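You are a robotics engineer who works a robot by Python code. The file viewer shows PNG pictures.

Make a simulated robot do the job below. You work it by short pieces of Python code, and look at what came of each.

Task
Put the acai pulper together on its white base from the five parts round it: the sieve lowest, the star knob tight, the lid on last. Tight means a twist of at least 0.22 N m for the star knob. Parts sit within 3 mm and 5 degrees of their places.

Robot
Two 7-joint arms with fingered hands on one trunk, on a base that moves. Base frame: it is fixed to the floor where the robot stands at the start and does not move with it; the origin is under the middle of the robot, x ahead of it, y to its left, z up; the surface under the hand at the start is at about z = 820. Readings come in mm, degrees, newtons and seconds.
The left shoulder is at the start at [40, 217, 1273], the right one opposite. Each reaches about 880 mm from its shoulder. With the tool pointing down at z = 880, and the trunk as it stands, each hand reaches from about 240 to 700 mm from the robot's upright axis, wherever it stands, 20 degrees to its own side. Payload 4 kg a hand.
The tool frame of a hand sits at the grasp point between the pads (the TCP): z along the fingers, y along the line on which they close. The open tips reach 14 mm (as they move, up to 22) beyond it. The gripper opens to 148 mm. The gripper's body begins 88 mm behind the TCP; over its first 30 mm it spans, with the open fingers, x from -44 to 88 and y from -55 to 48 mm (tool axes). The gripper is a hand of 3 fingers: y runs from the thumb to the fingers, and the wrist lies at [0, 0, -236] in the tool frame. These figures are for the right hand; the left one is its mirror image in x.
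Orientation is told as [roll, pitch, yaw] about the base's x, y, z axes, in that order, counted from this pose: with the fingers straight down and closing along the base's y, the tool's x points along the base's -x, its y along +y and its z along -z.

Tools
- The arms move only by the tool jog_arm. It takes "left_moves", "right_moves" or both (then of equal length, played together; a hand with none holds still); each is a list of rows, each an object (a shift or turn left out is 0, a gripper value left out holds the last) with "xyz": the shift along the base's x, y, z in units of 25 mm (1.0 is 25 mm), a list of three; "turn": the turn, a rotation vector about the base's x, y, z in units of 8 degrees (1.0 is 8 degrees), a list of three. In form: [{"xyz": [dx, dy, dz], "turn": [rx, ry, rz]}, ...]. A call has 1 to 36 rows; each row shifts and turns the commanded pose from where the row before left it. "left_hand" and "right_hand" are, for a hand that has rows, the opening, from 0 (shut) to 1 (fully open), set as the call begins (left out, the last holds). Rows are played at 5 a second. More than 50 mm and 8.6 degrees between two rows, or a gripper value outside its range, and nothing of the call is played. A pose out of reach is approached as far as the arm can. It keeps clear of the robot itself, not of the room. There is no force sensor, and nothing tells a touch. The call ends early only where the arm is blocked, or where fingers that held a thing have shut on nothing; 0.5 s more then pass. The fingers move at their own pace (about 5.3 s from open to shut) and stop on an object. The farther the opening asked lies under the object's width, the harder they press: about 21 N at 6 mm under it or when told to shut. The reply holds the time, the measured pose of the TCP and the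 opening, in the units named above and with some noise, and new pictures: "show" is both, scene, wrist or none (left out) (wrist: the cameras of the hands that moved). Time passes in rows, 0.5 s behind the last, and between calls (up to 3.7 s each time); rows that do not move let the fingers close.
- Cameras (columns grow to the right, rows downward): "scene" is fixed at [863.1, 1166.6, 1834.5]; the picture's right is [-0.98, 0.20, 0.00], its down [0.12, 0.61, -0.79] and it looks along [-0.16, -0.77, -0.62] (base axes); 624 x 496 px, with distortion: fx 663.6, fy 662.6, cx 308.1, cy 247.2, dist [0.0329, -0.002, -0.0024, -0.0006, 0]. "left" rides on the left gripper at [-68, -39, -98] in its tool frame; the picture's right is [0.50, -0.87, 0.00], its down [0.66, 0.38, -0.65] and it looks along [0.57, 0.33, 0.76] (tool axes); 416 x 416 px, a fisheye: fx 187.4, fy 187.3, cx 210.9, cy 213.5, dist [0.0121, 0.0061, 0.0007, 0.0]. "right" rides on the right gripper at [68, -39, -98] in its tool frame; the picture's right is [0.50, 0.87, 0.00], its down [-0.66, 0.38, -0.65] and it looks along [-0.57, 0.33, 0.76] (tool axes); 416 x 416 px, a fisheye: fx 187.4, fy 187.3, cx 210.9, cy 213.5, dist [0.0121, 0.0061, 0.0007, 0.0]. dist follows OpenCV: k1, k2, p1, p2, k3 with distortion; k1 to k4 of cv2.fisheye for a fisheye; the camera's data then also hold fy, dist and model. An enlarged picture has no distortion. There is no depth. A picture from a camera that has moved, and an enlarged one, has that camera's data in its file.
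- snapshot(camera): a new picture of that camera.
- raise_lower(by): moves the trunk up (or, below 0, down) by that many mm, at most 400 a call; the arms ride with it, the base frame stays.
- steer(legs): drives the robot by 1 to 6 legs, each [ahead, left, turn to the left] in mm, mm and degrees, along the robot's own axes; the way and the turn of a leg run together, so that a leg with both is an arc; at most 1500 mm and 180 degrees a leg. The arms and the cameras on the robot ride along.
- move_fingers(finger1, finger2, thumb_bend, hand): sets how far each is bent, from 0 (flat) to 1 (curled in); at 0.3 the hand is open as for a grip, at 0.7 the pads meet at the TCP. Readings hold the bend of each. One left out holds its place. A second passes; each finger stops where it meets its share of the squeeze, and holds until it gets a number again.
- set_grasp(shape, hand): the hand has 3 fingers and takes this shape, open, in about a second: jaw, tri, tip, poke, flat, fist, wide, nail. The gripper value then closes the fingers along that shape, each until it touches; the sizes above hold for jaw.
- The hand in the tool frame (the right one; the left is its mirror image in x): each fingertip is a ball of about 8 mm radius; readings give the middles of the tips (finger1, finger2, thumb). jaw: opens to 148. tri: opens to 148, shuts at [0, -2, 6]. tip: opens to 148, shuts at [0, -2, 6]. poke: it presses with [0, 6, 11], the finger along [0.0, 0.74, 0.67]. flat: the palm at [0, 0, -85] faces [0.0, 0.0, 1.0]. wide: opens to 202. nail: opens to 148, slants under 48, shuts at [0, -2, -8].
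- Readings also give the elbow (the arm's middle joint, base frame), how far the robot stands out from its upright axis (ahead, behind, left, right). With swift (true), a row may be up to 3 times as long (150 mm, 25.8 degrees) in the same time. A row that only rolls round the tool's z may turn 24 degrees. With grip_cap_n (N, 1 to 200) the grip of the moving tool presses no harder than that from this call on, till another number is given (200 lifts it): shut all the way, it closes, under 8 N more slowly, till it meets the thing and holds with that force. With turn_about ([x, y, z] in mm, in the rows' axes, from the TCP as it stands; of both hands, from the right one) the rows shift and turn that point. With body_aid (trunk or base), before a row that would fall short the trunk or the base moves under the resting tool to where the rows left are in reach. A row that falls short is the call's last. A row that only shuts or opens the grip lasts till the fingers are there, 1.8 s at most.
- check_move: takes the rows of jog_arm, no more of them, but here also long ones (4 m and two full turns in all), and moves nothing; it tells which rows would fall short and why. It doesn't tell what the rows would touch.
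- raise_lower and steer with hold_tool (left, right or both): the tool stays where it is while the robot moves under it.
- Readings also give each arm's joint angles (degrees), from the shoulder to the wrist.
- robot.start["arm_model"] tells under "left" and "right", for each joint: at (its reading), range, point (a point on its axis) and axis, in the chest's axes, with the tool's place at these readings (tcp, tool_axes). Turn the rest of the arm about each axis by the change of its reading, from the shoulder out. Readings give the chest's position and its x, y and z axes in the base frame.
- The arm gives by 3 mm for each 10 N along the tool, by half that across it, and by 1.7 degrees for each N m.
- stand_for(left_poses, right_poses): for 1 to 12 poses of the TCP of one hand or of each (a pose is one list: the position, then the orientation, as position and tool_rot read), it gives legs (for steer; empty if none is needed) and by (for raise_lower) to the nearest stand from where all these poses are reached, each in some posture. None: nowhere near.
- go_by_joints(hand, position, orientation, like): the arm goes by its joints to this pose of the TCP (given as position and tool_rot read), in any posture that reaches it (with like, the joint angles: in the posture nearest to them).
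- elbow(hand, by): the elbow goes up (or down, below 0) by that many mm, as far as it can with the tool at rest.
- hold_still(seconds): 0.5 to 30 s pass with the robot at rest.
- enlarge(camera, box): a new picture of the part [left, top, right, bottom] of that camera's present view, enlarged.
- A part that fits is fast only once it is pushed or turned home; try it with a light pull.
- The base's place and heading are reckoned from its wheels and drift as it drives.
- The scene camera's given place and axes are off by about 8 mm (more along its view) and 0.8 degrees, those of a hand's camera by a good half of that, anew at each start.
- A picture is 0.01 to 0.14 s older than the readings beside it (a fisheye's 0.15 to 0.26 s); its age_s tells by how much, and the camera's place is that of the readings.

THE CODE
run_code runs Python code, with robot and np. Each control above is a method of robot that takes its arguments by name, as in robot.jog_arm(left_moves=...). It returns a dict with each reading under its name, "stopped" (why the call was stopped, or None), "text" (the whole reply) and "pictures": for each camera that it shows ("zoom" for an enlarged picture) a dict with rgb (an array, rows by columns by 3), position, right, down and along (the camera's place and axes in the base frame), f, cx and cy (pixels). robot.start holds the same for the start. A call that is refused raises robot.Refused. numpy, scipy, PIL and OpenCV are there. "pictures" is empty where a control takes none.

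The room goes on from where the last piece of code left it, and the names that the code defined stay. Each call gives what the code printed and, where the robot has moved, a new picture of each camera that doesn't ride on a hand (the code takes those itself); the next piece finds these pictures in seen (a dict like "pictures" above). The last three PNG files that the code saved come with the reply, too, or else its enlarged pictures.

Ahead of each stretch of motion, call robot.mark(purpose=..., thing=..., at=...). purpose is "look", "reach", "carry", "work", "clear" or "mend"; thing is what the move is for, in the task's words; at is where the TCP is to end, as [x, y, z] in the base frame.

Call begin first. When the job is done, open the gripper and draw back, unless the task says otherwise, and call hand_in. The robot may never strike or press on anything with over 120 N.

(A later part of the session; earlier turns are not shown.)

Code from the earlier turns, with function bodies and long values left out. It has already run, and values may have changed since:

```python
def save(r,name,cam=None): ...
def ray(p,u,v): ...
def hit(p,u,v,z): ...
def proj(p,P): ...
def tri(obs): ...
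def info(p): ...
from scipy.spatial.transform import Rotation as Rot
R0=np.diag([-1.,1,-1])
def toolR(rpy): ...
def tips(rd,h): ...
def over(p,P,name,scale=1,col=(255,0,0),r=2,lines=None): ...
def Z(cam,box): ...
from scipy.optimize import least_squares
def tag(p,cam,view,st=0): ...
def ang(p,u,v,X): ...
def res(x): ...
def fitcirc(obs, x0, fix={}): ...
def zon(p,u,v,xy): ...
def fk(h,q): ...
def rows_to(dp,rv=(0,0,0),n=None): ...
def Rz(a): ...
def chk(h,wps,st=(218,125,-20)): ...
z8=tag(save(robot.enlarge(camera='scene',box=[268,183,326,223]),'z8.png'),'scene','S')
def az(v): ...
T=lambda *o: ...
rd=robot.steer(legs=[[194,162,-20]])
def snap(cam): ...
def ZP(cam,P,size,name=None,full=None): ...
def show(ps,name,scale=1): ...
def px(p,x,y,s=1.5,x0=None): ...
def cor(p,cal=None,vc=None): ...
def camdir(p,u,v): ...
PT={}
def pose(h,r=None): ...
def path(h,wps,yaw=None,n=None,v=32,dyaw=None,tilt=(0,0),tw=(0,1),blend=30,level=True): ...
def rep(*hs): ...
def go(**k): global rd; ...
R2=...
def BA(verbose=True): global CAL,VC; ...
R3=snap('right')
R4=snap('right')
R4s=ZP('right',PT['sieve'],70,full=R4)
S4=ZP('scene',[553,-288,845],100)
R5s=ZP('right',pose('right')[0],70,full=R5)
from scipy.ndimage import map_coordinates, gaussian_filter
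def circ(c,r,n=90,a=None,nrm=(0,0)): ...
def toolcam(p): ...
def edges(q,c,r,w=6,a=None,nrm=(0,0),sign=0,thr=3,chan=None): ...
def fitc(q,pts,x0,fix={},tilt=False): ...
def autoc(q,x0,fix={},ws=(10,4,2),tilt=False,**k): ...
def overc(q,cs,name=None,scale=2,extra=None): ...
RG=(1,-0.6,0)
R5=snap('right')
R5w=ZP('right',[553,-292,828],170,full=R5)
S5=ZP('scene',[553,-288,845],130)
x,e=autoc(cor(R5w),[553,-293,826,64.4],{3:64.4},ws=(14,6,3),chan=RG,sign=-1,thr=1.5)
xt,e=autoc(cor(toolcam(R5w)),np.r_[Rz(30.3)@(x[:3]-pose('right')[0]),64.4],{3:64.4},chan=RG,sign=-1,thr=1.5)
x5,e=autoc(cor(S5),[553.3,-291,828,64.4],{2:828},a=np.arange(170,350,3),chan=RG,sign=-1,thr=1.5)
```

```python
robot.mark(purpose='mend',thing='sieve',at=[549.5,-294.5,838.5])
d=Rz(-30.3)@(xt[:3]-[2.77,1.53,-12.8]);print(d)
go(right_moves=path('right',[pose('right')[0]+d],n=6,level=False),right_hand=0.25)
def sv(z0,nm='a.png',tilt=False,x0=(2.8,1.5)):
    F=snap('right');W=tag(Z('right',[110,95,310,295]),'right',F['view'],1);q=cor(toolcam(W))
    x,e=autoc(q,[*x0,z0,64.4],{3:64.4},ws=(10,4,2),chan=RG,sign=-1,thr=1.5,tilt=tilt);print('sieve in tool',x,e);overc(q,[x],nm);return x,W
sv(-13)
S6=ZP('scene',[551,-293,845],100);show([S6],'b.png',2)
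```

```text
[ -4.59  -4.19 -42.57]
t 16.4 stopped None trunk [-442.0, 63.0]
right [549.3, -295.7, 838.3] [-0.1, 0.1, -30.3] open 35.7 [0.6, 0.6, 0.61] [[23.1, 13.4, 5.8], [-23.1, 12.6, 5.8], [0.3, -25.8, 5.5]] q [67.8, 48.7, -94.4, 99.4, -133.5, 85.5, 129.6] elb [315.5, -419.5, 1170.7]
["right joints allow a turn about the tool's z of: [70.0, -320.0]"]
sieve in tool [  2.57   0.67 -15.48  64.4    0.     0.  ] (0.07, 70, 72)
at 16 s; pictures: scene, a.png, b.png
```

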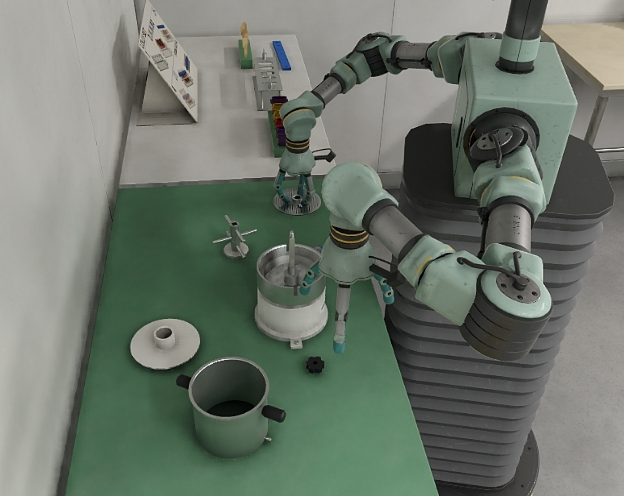

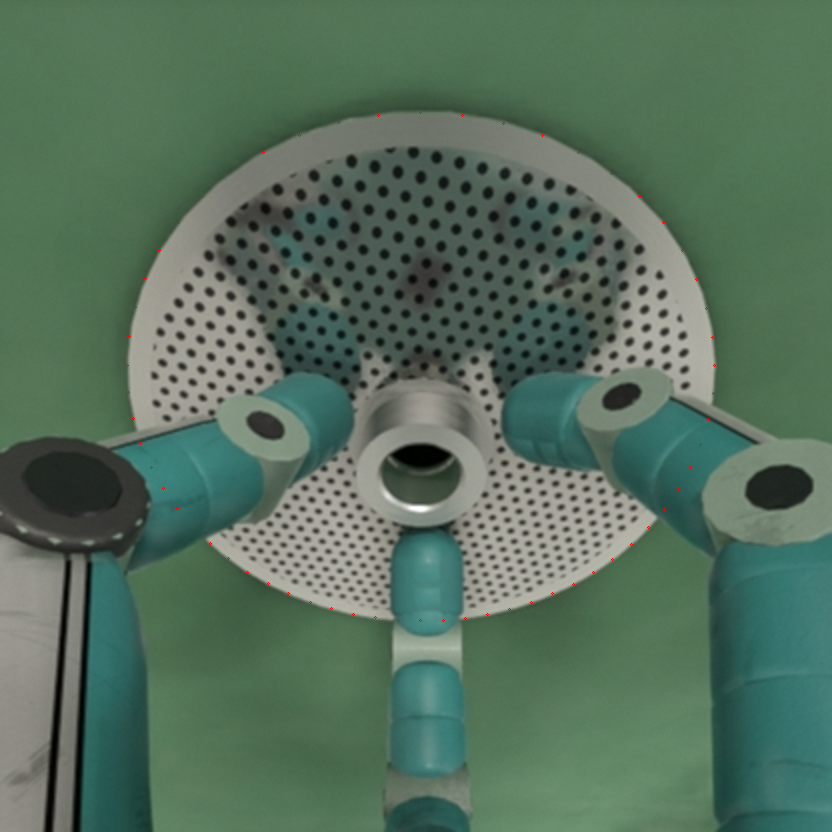

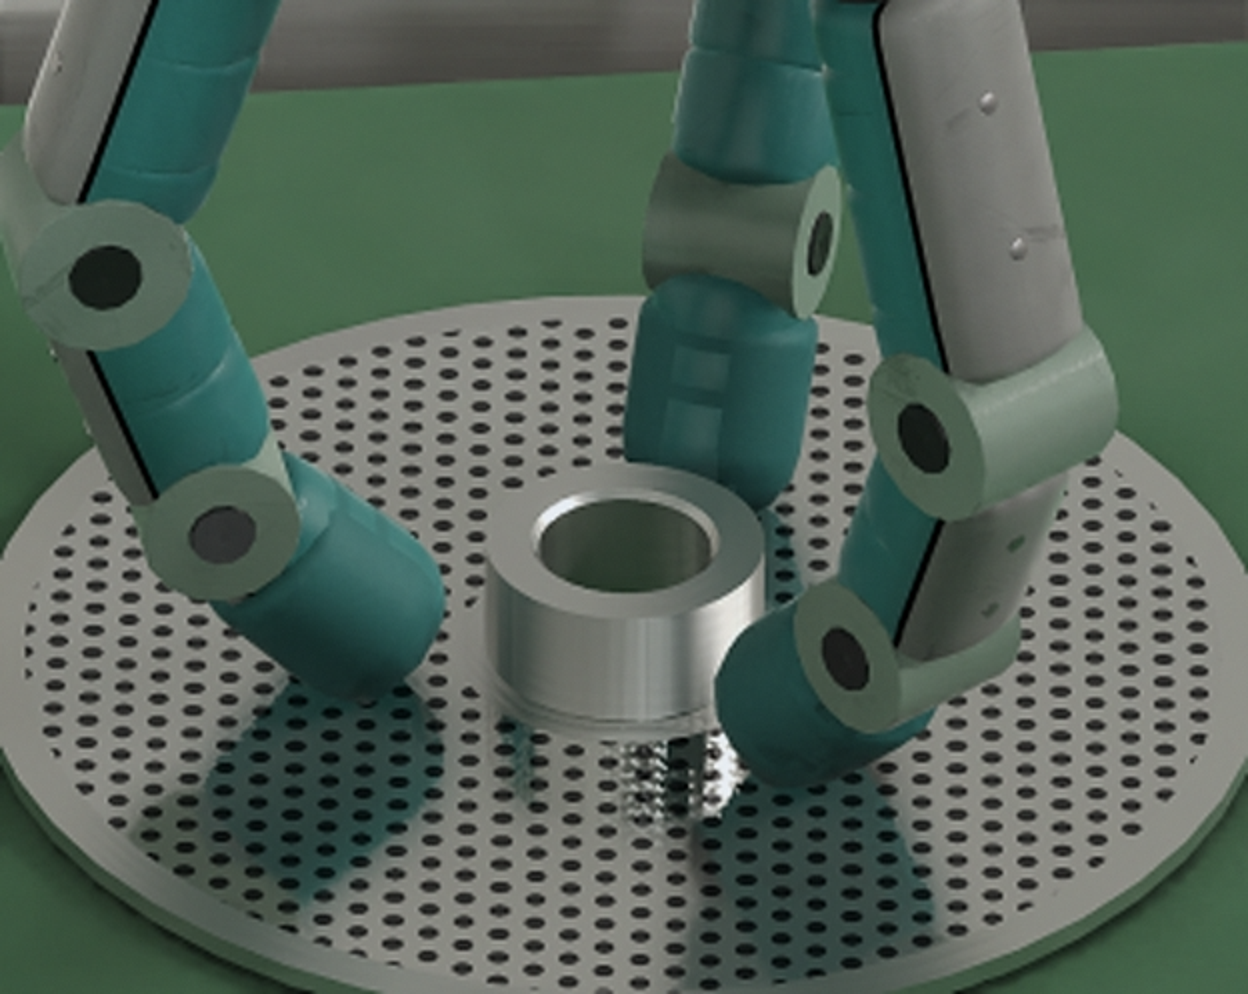

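```python
x,W=sv(-14);print(info(W))
x,W=sv(-14,tilt=True)
F=snap('right');print(autoc(cor(toolcam(F)),[2,1,-14,64.4],{3:64.4},ws=(6,3,2),chan=RG,sign=-1,thr=1.5))
S6=ZP('scene',[560,-293,840],60);show([S6],'b.png',2)
```

```text
sieve in tool [  2.58   0.66 -15.49  64.4    0.     0.  ] (0.07, 69, 72)
{'position': [470.3, -295.0, 937.5], 'right': [0.0058, 1.0, -0.0001], 'down': [0.7587, -0.0043, 0.6514], 'along': [0.6514, -0.0038, -0.7587], 'f': 301.8, 'cx': 210.2, 'cy': 253.5, 'age_s': 0.256, 'cam': 'right', 'view': 'R7', 'st': 1}
sieve in tool [  2.52   0.65 -15.73  64.4    0.12  -0.34] (0.01, 71, 72)
(array([  2.48,   0.31, -15.67,  64.4 ,   0.  ,   0.  ]), (0.0, 67, 71))
at 16 s; pictures: a.png, b.png
```

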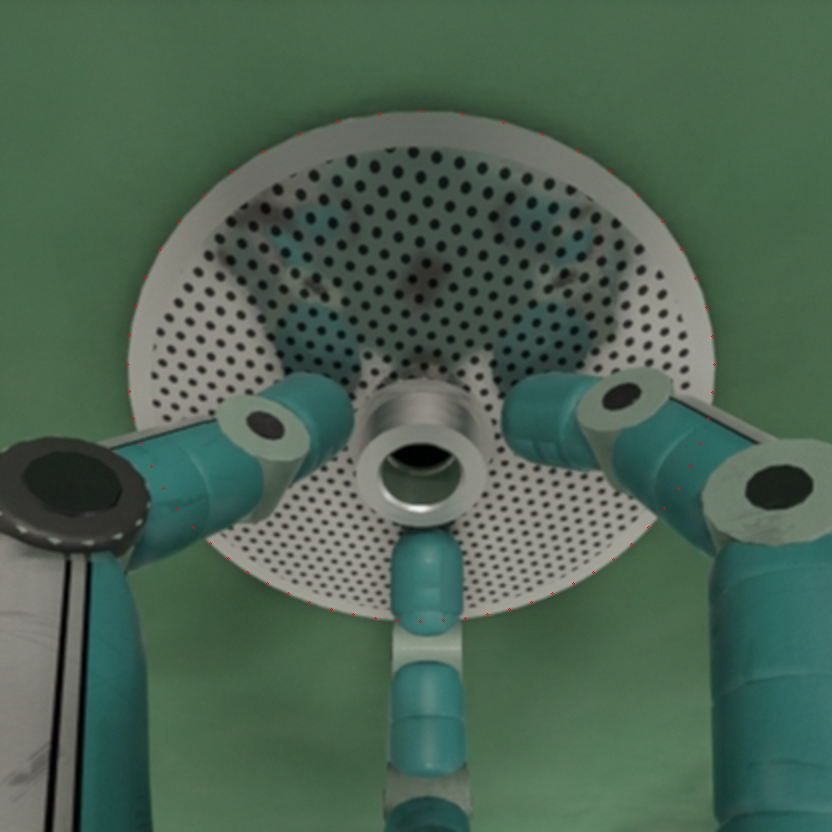

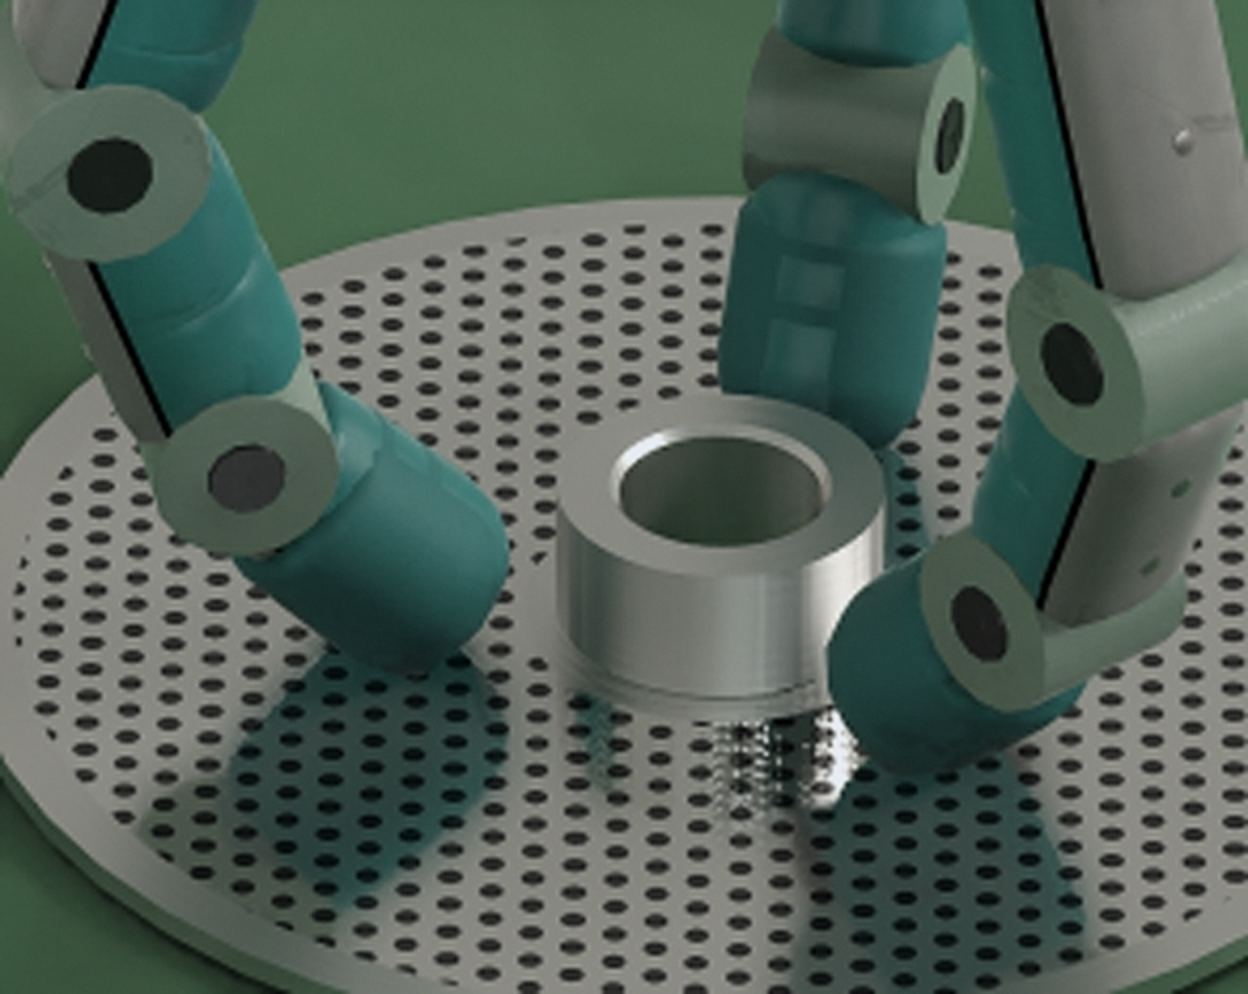

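```python
go(right_moves=[{}]*3,right_hand=0,grip_cap_n=10)
x,W=sv(-15,tilt=True)
S6=ZP('scene',[560,-293,840],60);show([S6],'b.png',2)
```

```text
t 17.9 stopped None trunk [-442.0, 63.0]
right [551.1, -296.8, 837.7] [-0.1, 0.1, -30.3] open 23.0 [0.64, 0.64, 0.64] [[15.9, 9.2, 6.1], [-16.3, 9.5, 4.7], [0.2, -18.1, 5.9]] q [67.8, 48.7, -94.4, 99.4, -133.6, 85.5, 129.6] elb [315.5, -419.5, 1170.7]
["right joints allow a turn about the tool's z of: [70.0, -320.0]"]
sieve in tool [  2.15   2.03 -12.86  64.4    0.21  -0.29] (0.01, 71, 74)
at 18 s; pictures: scene, a.png, b.png
```

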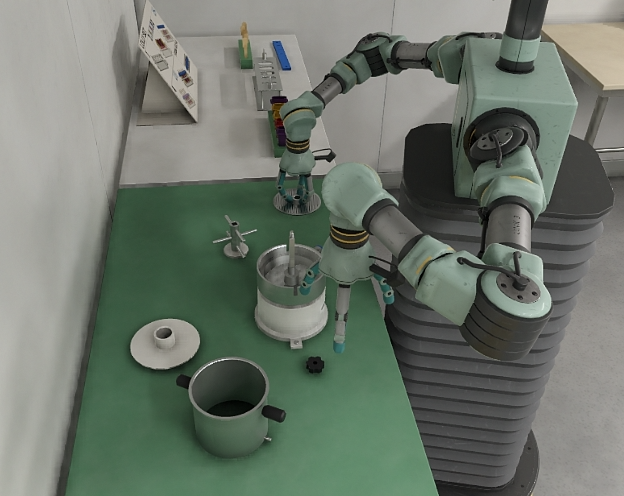

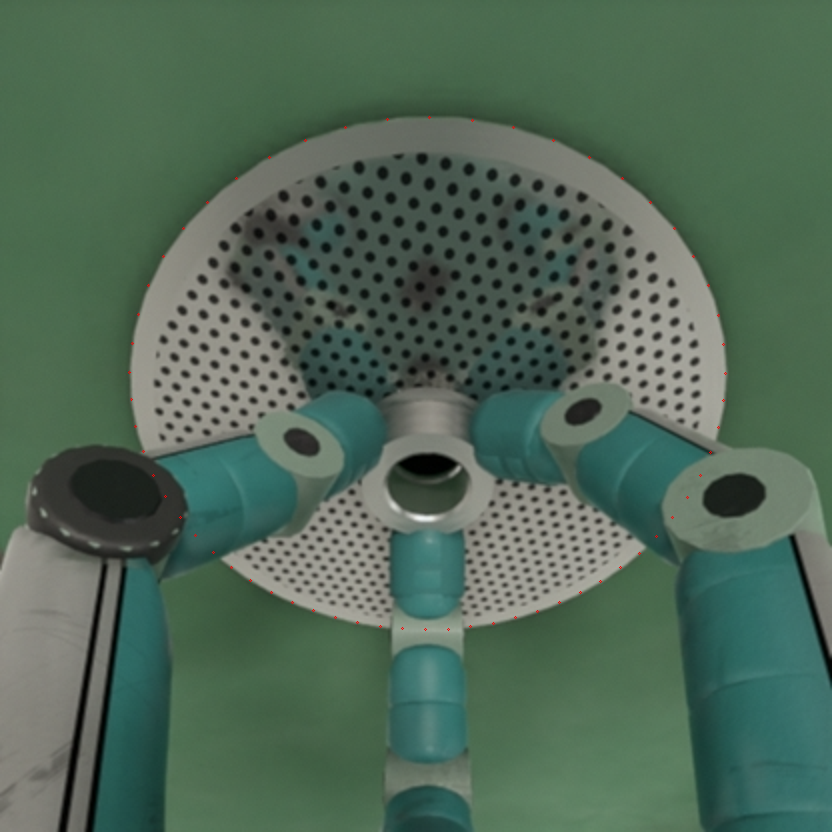

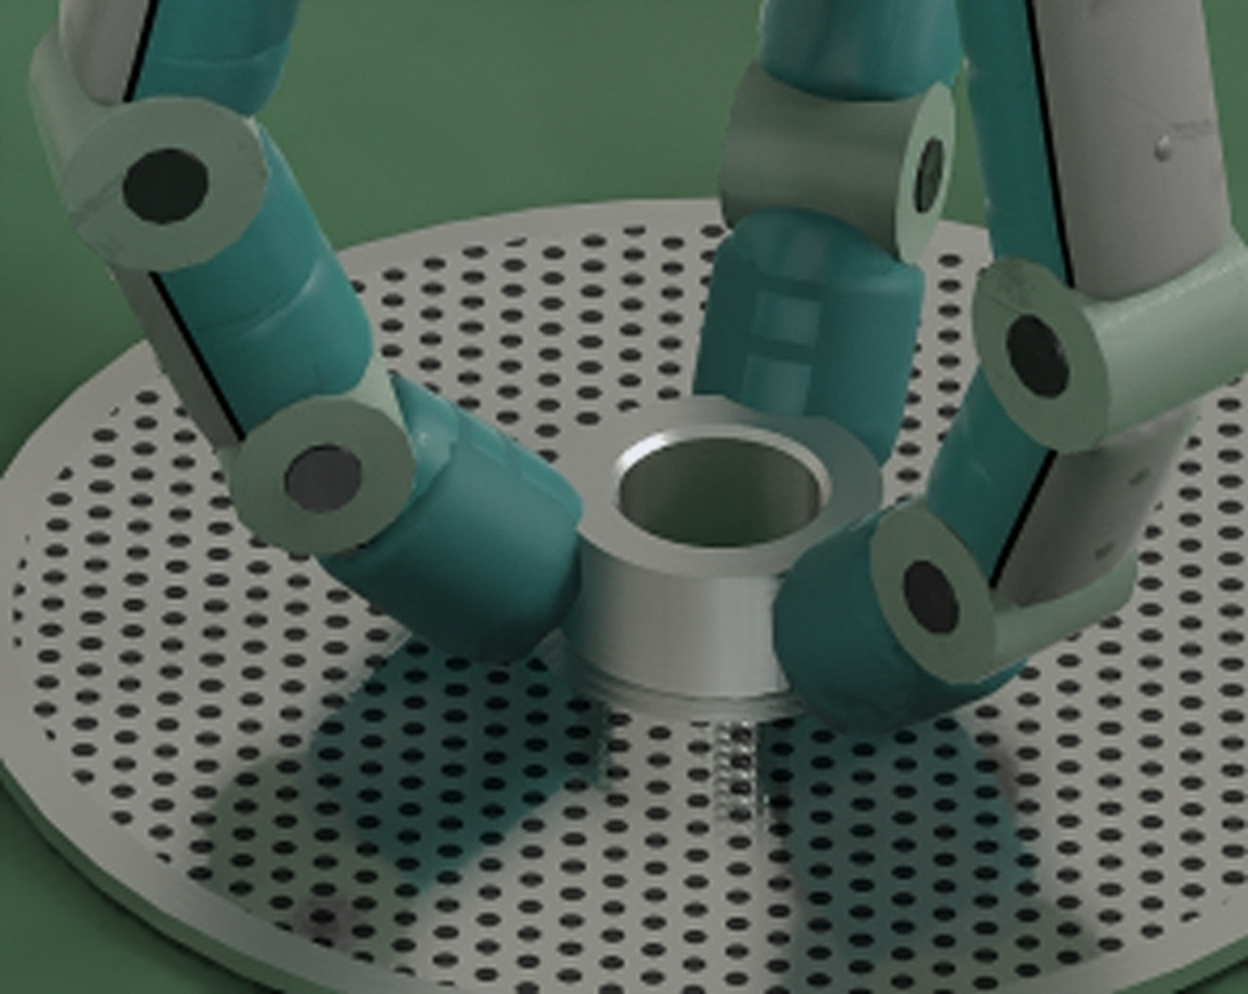

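```python
robot.mark(purpose='carry',thing='sieve',at=[649.5,134.5,1074])
go(right_moves=rows_to([0,0,3],n=1)+rows_to([0,0,15],n=3))
x,W=sv(-14,tilt=True)
S6=ZP('scene',[555,-293,850],100);show([S6],'b.png',2)
```

```text
t 19.6 stopped stopped in row 4 (right hand): the held thing left the tool; the commanded pose is now the measured one trunk [-442.0, 63.0]
right [550.0, -296.0, 856.8] [0.0, 0.1, -30.3] open 8.4 [0.68, 0.68, 0.68] [[10.2, 6.5, 6.4], [-10.9, 6.0, 5.6], [-0.5, -12.1, 6.5]] q [69.7, 49.6, -94.1, 101.5, -133.0, 87.7, 129.2] elb [313.3, -423.8, 1183.3]
["right joints allow a turn about the tool's z of: [70.0, -320.0]", 'stopped in row 4 (right hand): the held thing left the tool; the commanded pose is now the measured one']
sieve in tool [  0.65   1.55 -24.03  64.4    7.04 -11.18] (0.14, 36, 41)
at 20 s; pictures: scene, a.png, b.png
```

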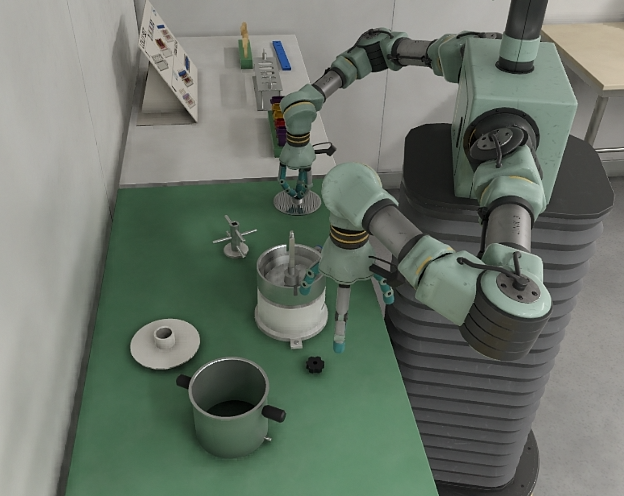

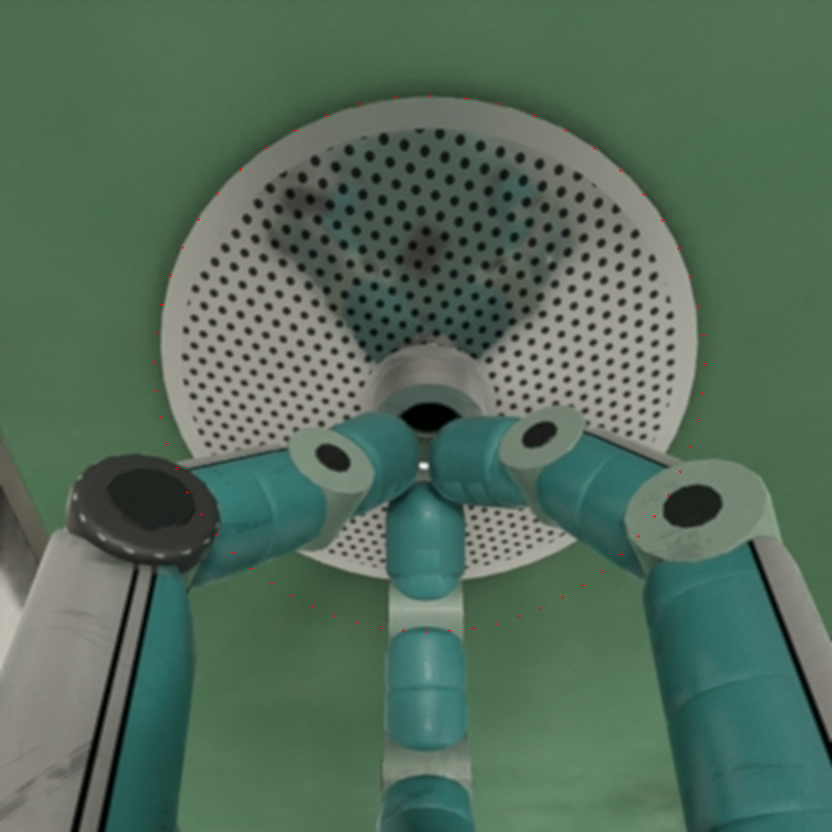

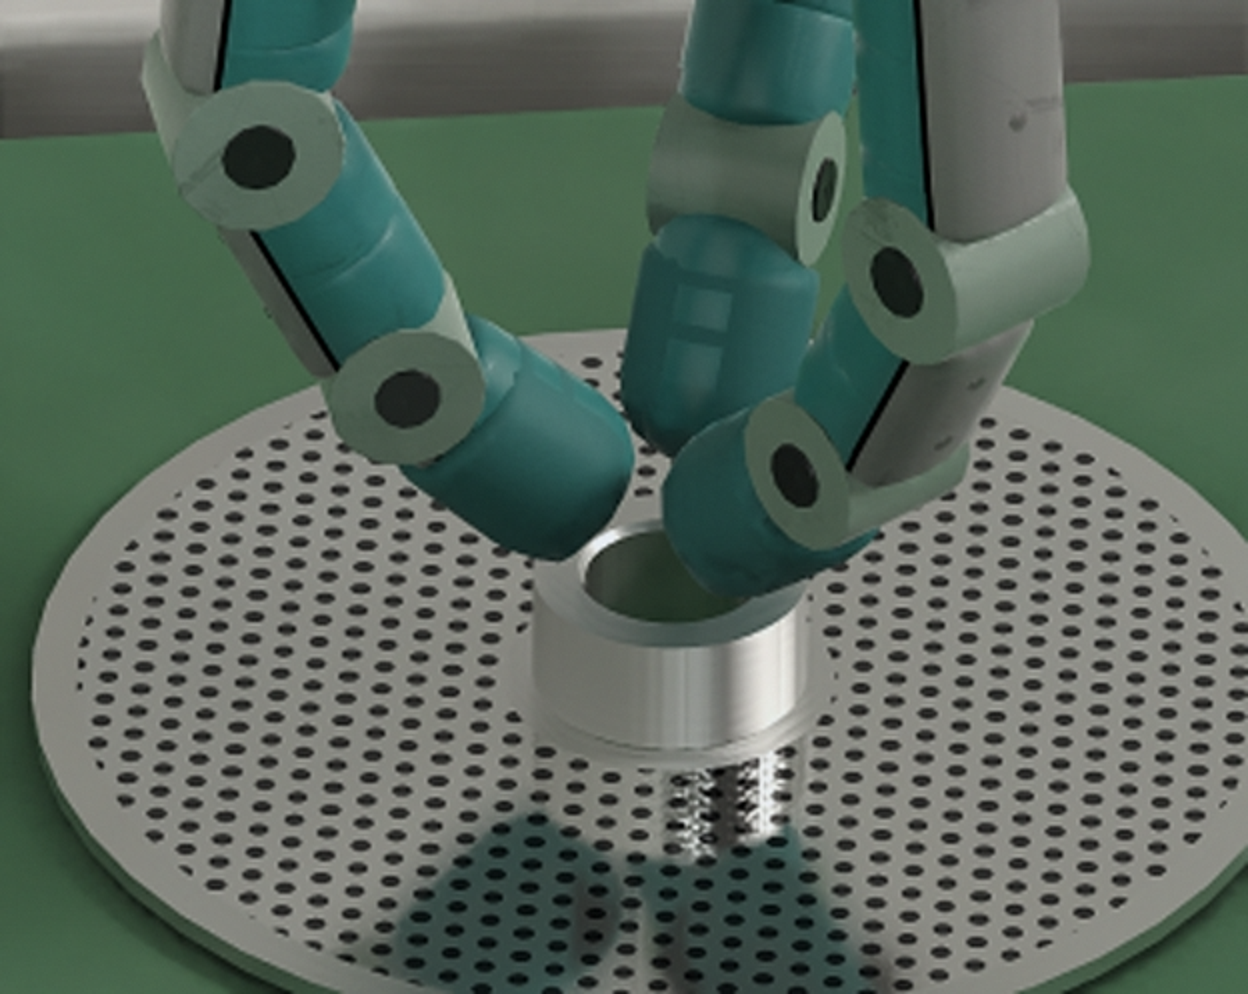

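```python
x,W=sv(-31,tilt=True);print(info(W))
S6=ZP('scene',[553,-288,845],130)
x5,e=autoc(cor(S6),[551.15,-292.7,828,64.4],{2:828},a=np.arange(170,350,3),chan=RG,sign=-1,thr=1.5);print(x5,e);overc(cor(S6),[x5],'b.png')
Sf=ZP('scene',tips(rd,'left')[2]+[0,0,10],50);show([Sf],'c.png',2)
```

```text
sieve in tool [  1.51   2.19 -31.4   64.4    0.11  -0.27] (0.01, 69, 70)
{'position': [469.8, -294.5, 954.9], 'right': [0.0045, 1.0, -0.0016], 'down': [0.7576, -0.0024, 0.6527], 'along': [0.6527, -0.0042, -0.7576], 'f': 301.8, 'cx': 210.2, 'cy': 253.5, 'age_s': 0.258, 'cam': 'right', 'view': 'R9', 'st': 1}
[ 550.75 -291.87  828.     64.5     0.      0.  ] (0.01, 42, 42)
at 20 s; pictures: a.png, b.png, c.png
```

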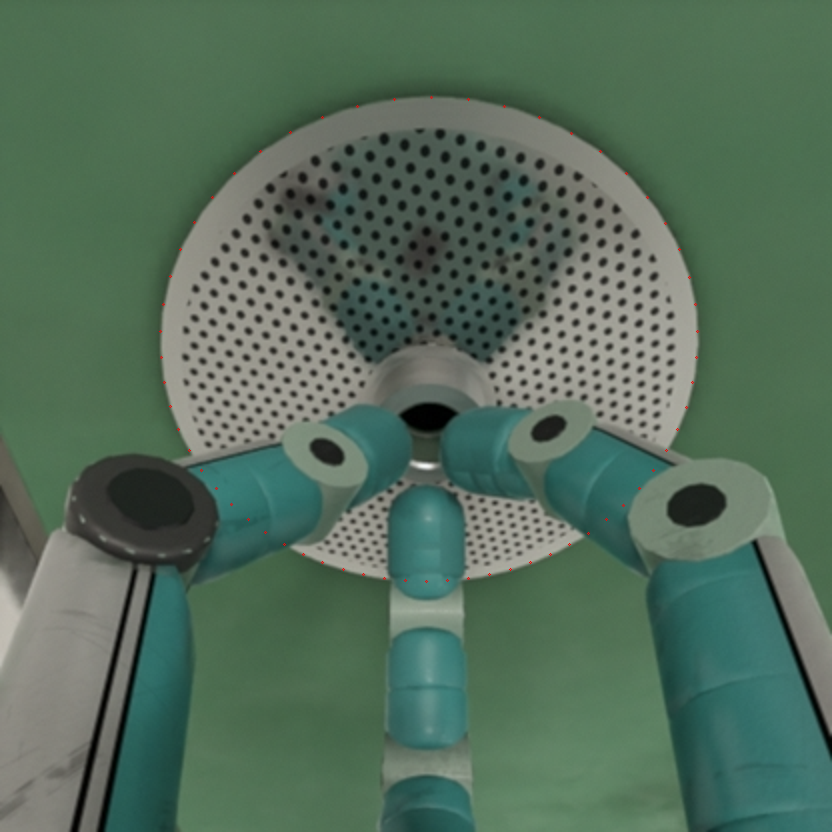

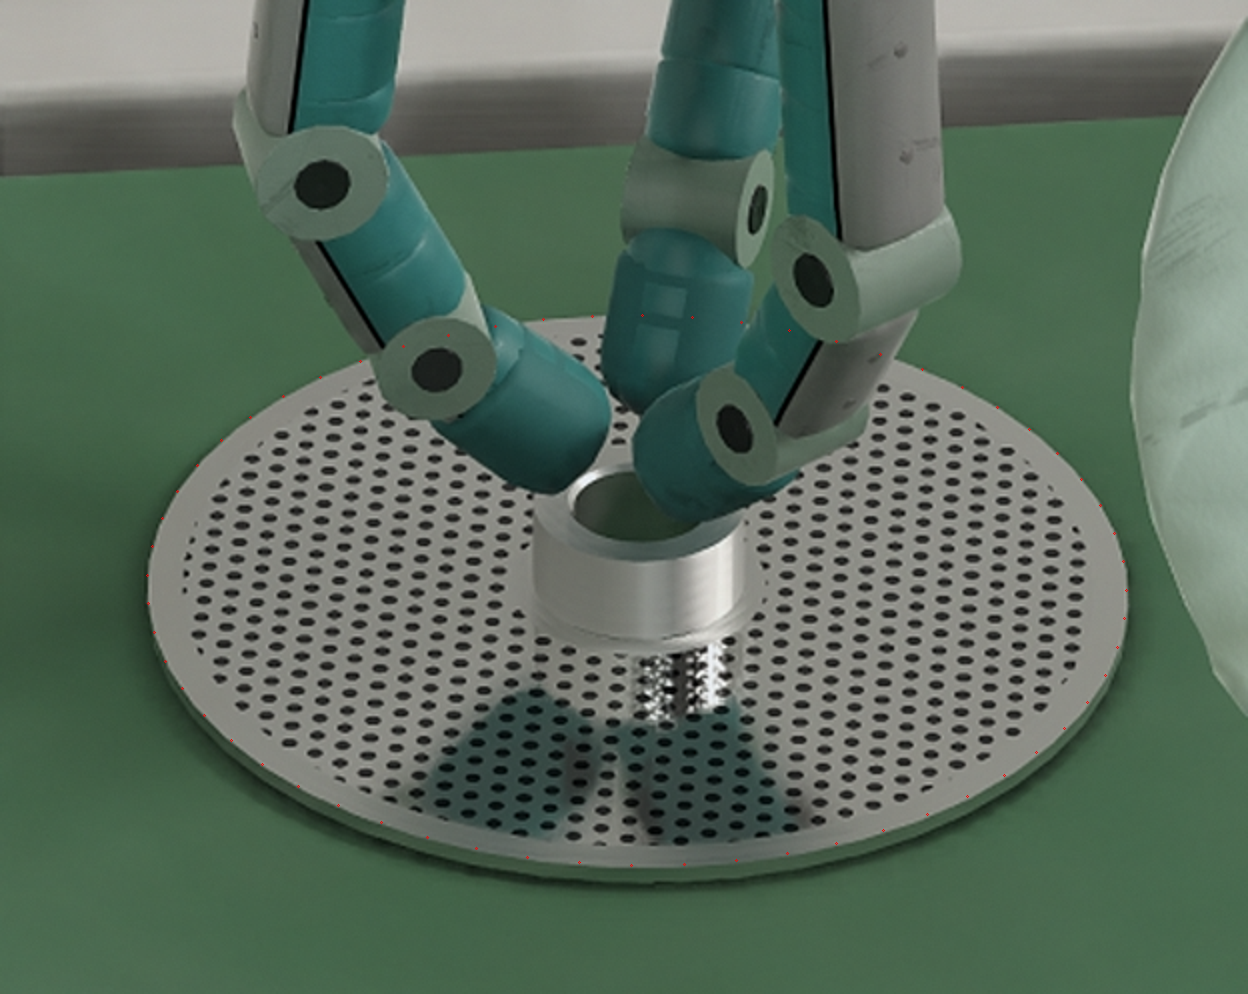

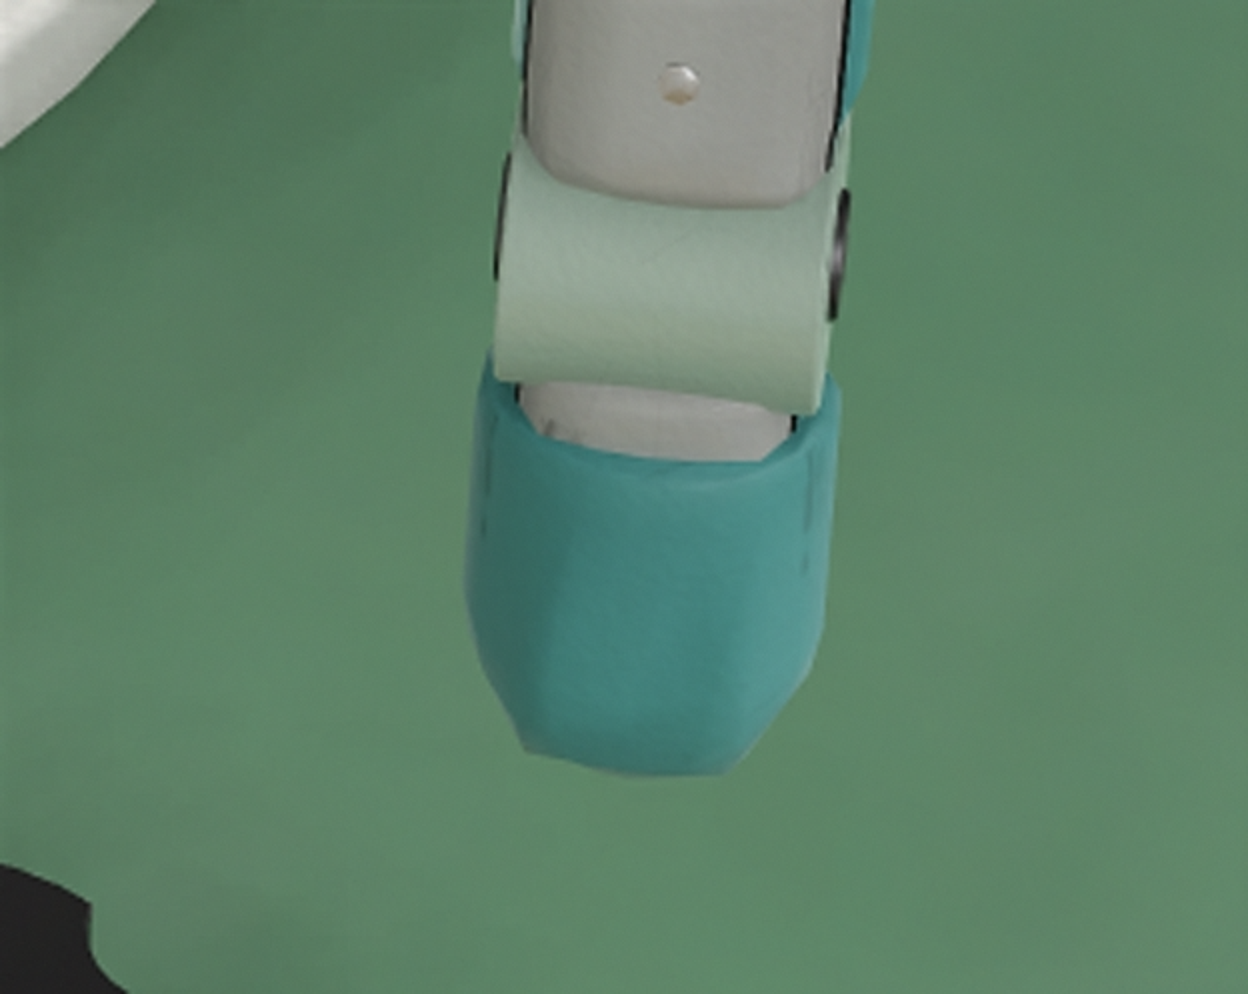

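```python
robot.mark(purpose='mend',thing='sieve',at=[549.5,-295.5,836])
def zr(l): return [{'xyz':[0,0,z/25]} for z in l]
d=Rz(-30.3)@np.array([1.51-2.3,2.19-1.9,0])
go(right_moves=rows_to(d,n=3)+zr([-1,-4,-7,-6,-2.4,0]),right_hand=0.25,grip_cap_n=200)
x,W=sv(-12,tilt=True)
S6=ZP('scene',[560,-293,840],60);show([S6],'b.png',2)
go(right_moves=[{}]*3,right_hand=0)
x,W=sv(-12,tilt=True)
S6=ZP('scene',[560,-293,840],60);show([S6],'c.png',2)
```

```text
t 22.4 stopped None trunk [-442.0, 63.0]
right [549.6, -295.9, 838.7] [0.0, 0.1, -30.3] open 35.7 [0.6, 0.6, 0.61] [[23.1, 12.6, 6.5], [-22.9, 12.4, 5.5], [0.3, -25.8, 5.5]] q [67.5, 48.8, -94.0, 99.4, -133.7, 85.6, 129.4] elb [317.0, -419.9, 1170.8]
["right joints allow a turn about the tool's z of: [70.0, -320.0]"]
sieve in tool [  1.58   2.44 -13.47  64.4    0.1   -0.3 ] (0.01, 70, 71)
t 23.9 stopped None trunk [-442.0, 63.0]
right [549.7, -295.2, 837.7] [-0.1, 0.1, -30.3] open 22.8 [0.64, 0.65, 0.64] [[15.5, 9.6, 5.1], [-15.3, 9.0, 5.6], [0.0, -18.1, 4.8]] q [67.4, 48.7, -94.0, 99.3, -133.7, 85.6, 129.3] elb [315.9, -417.7, 1171.5]
["right joints allow a turn about the tool's z of: [70.0, -320.0]"]
sieve in tool [  1.31   2.43 -12.58  64.4    0.14  -0.25] (0.01, 72, 76)
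at 24 s; pictures: scene, b.png, a.png, c.png
```

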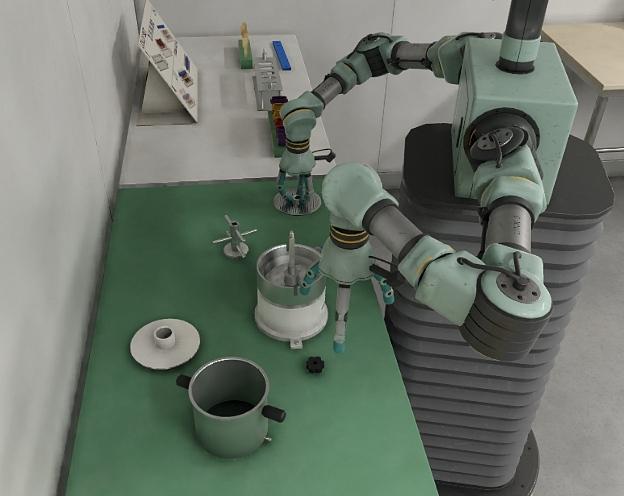

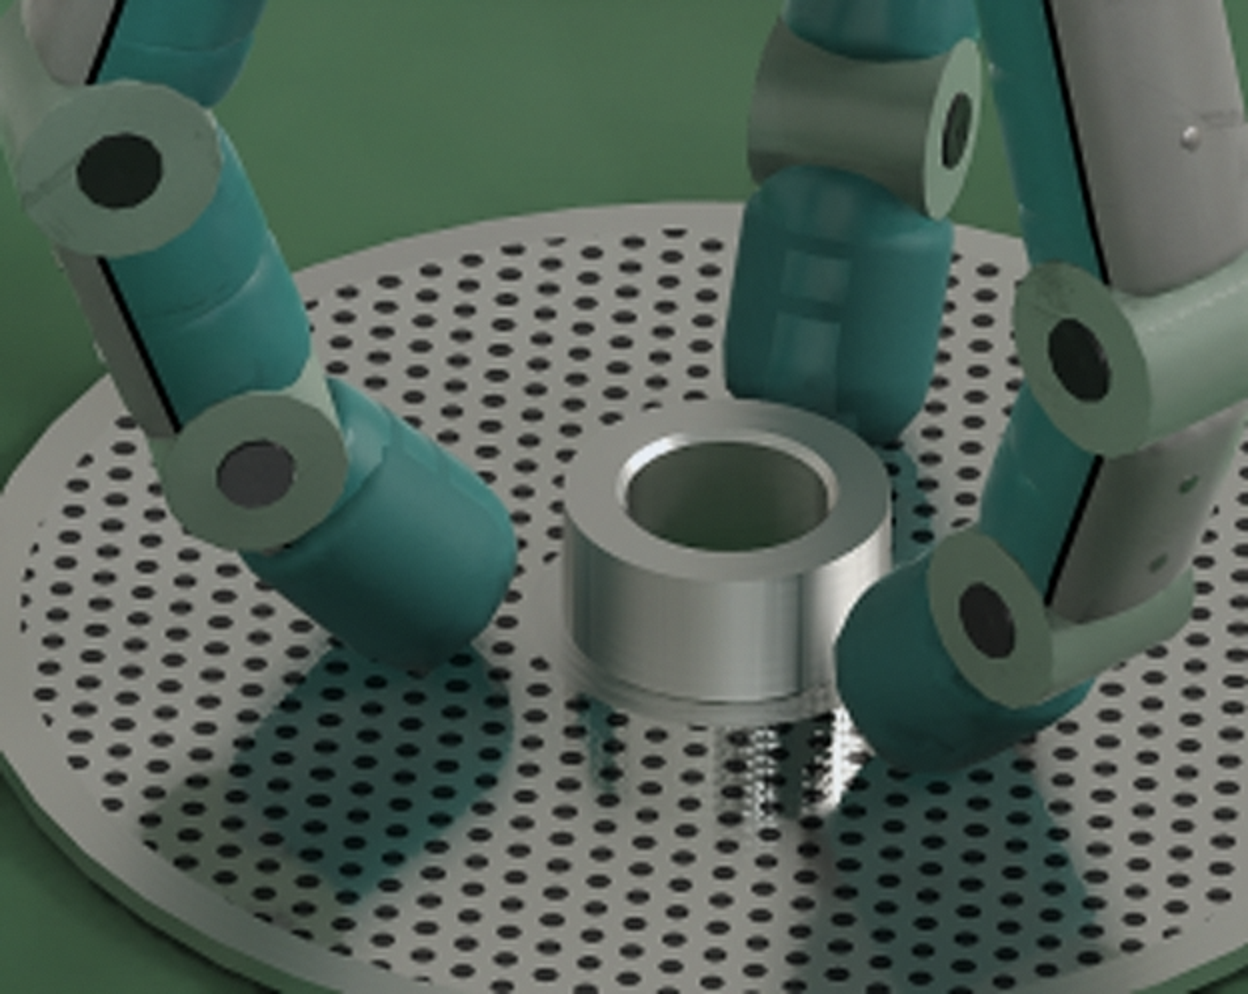

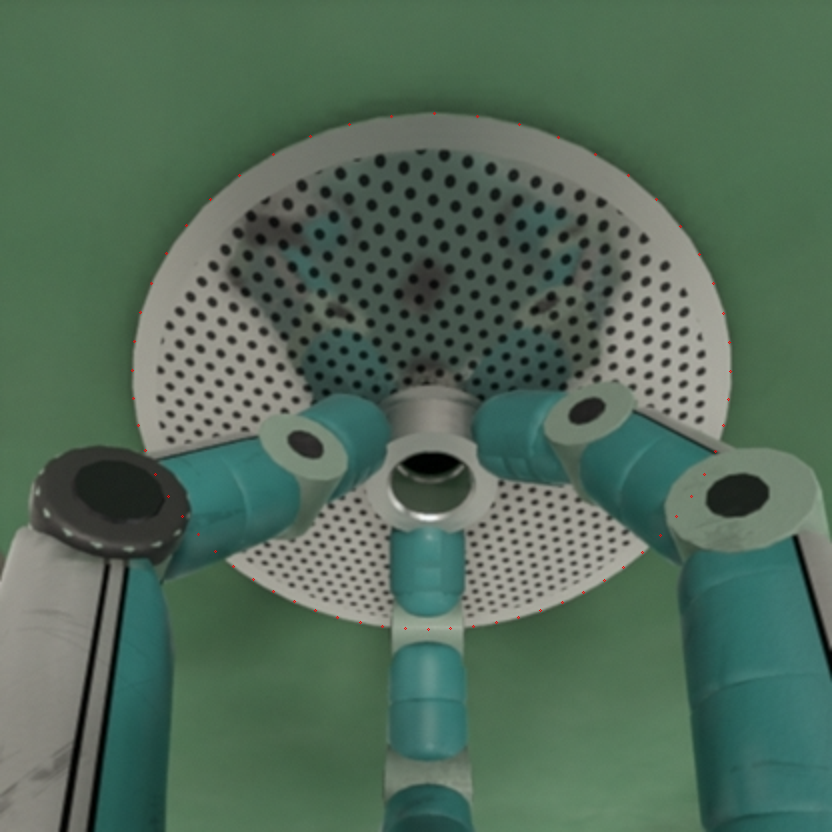

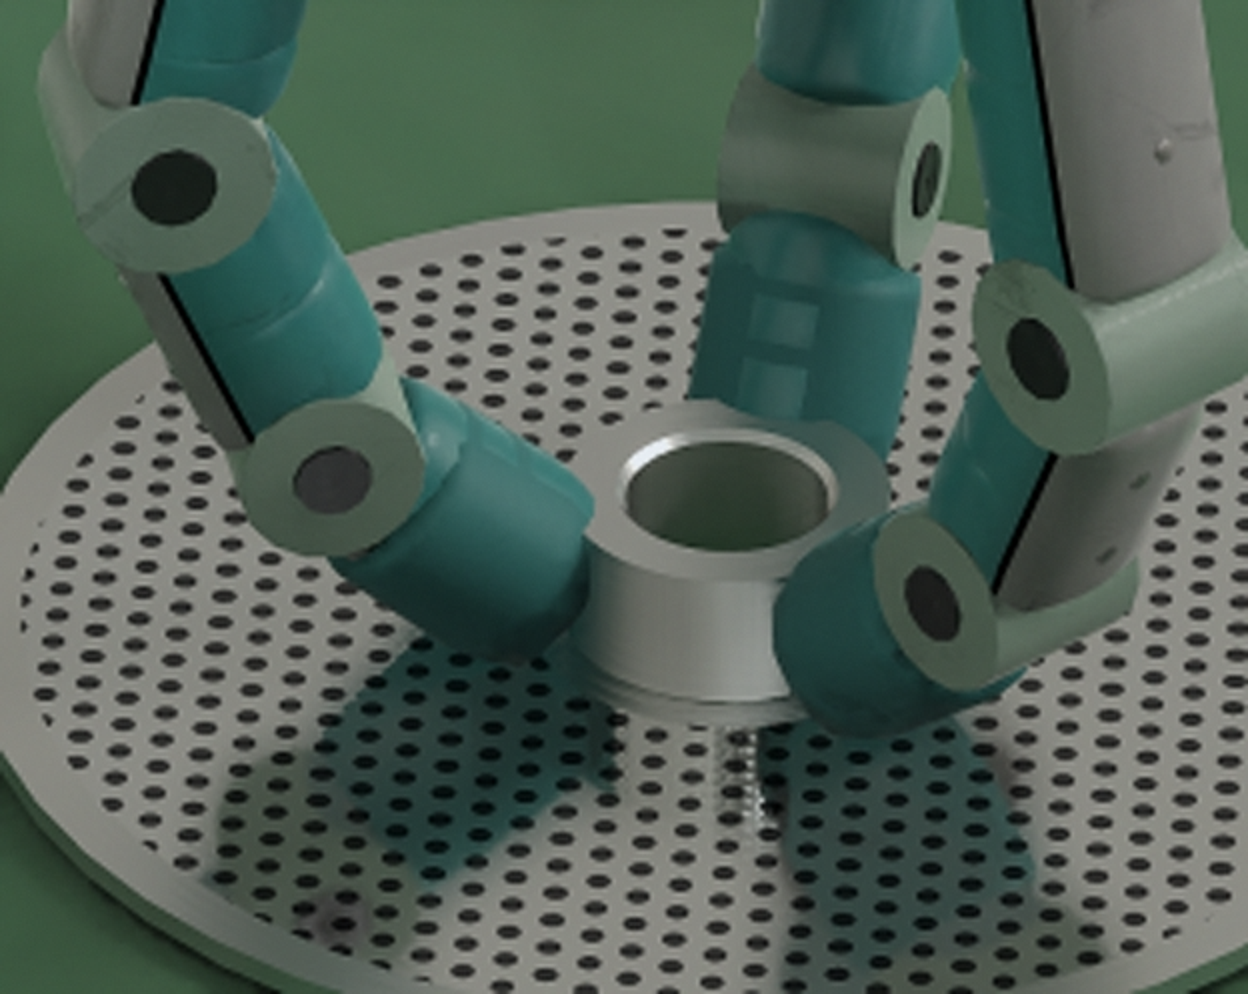

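```python
robot.mark(purpose='carry',thing='sieve',at=[649.5,134.5,1074])
go(right_moves=zr([1.5,2,2,0]))
x,W=sv(-14,tilt=True)
S6=ZP('scene',[553,-288,845],130);show([S6],'b.png',2)
S6=ZP('scene',[560,-293,840],60);show([S6],'c.png',2)
```

```text
t 24.9 stopped None trunk [-442.0, 63.0]
right [549.3, -295.4, 839.9] [0.0, 0.2, -30.2] open 22.7 [0.64, 0.65, 0.64] [[15.5, 9.6, 5.1], [-15.3, 9.0, 5.6], [0.0, -18.1, 4.8]] q [67.7, 49.0, -94.0, 100.1, -133.8, 86.0, 129.6] elb [312.5, -419.0, 1170.7]
["right joints allow a turn about the tool's z of: [70.0, -320.0]"]
sieve in tool [  1.35   2.43 -12.62  64.4    0.15  -0.41] (0.02, 74, 76)
at 25 s; pictures: scene, a.png, b.png, c.png
```

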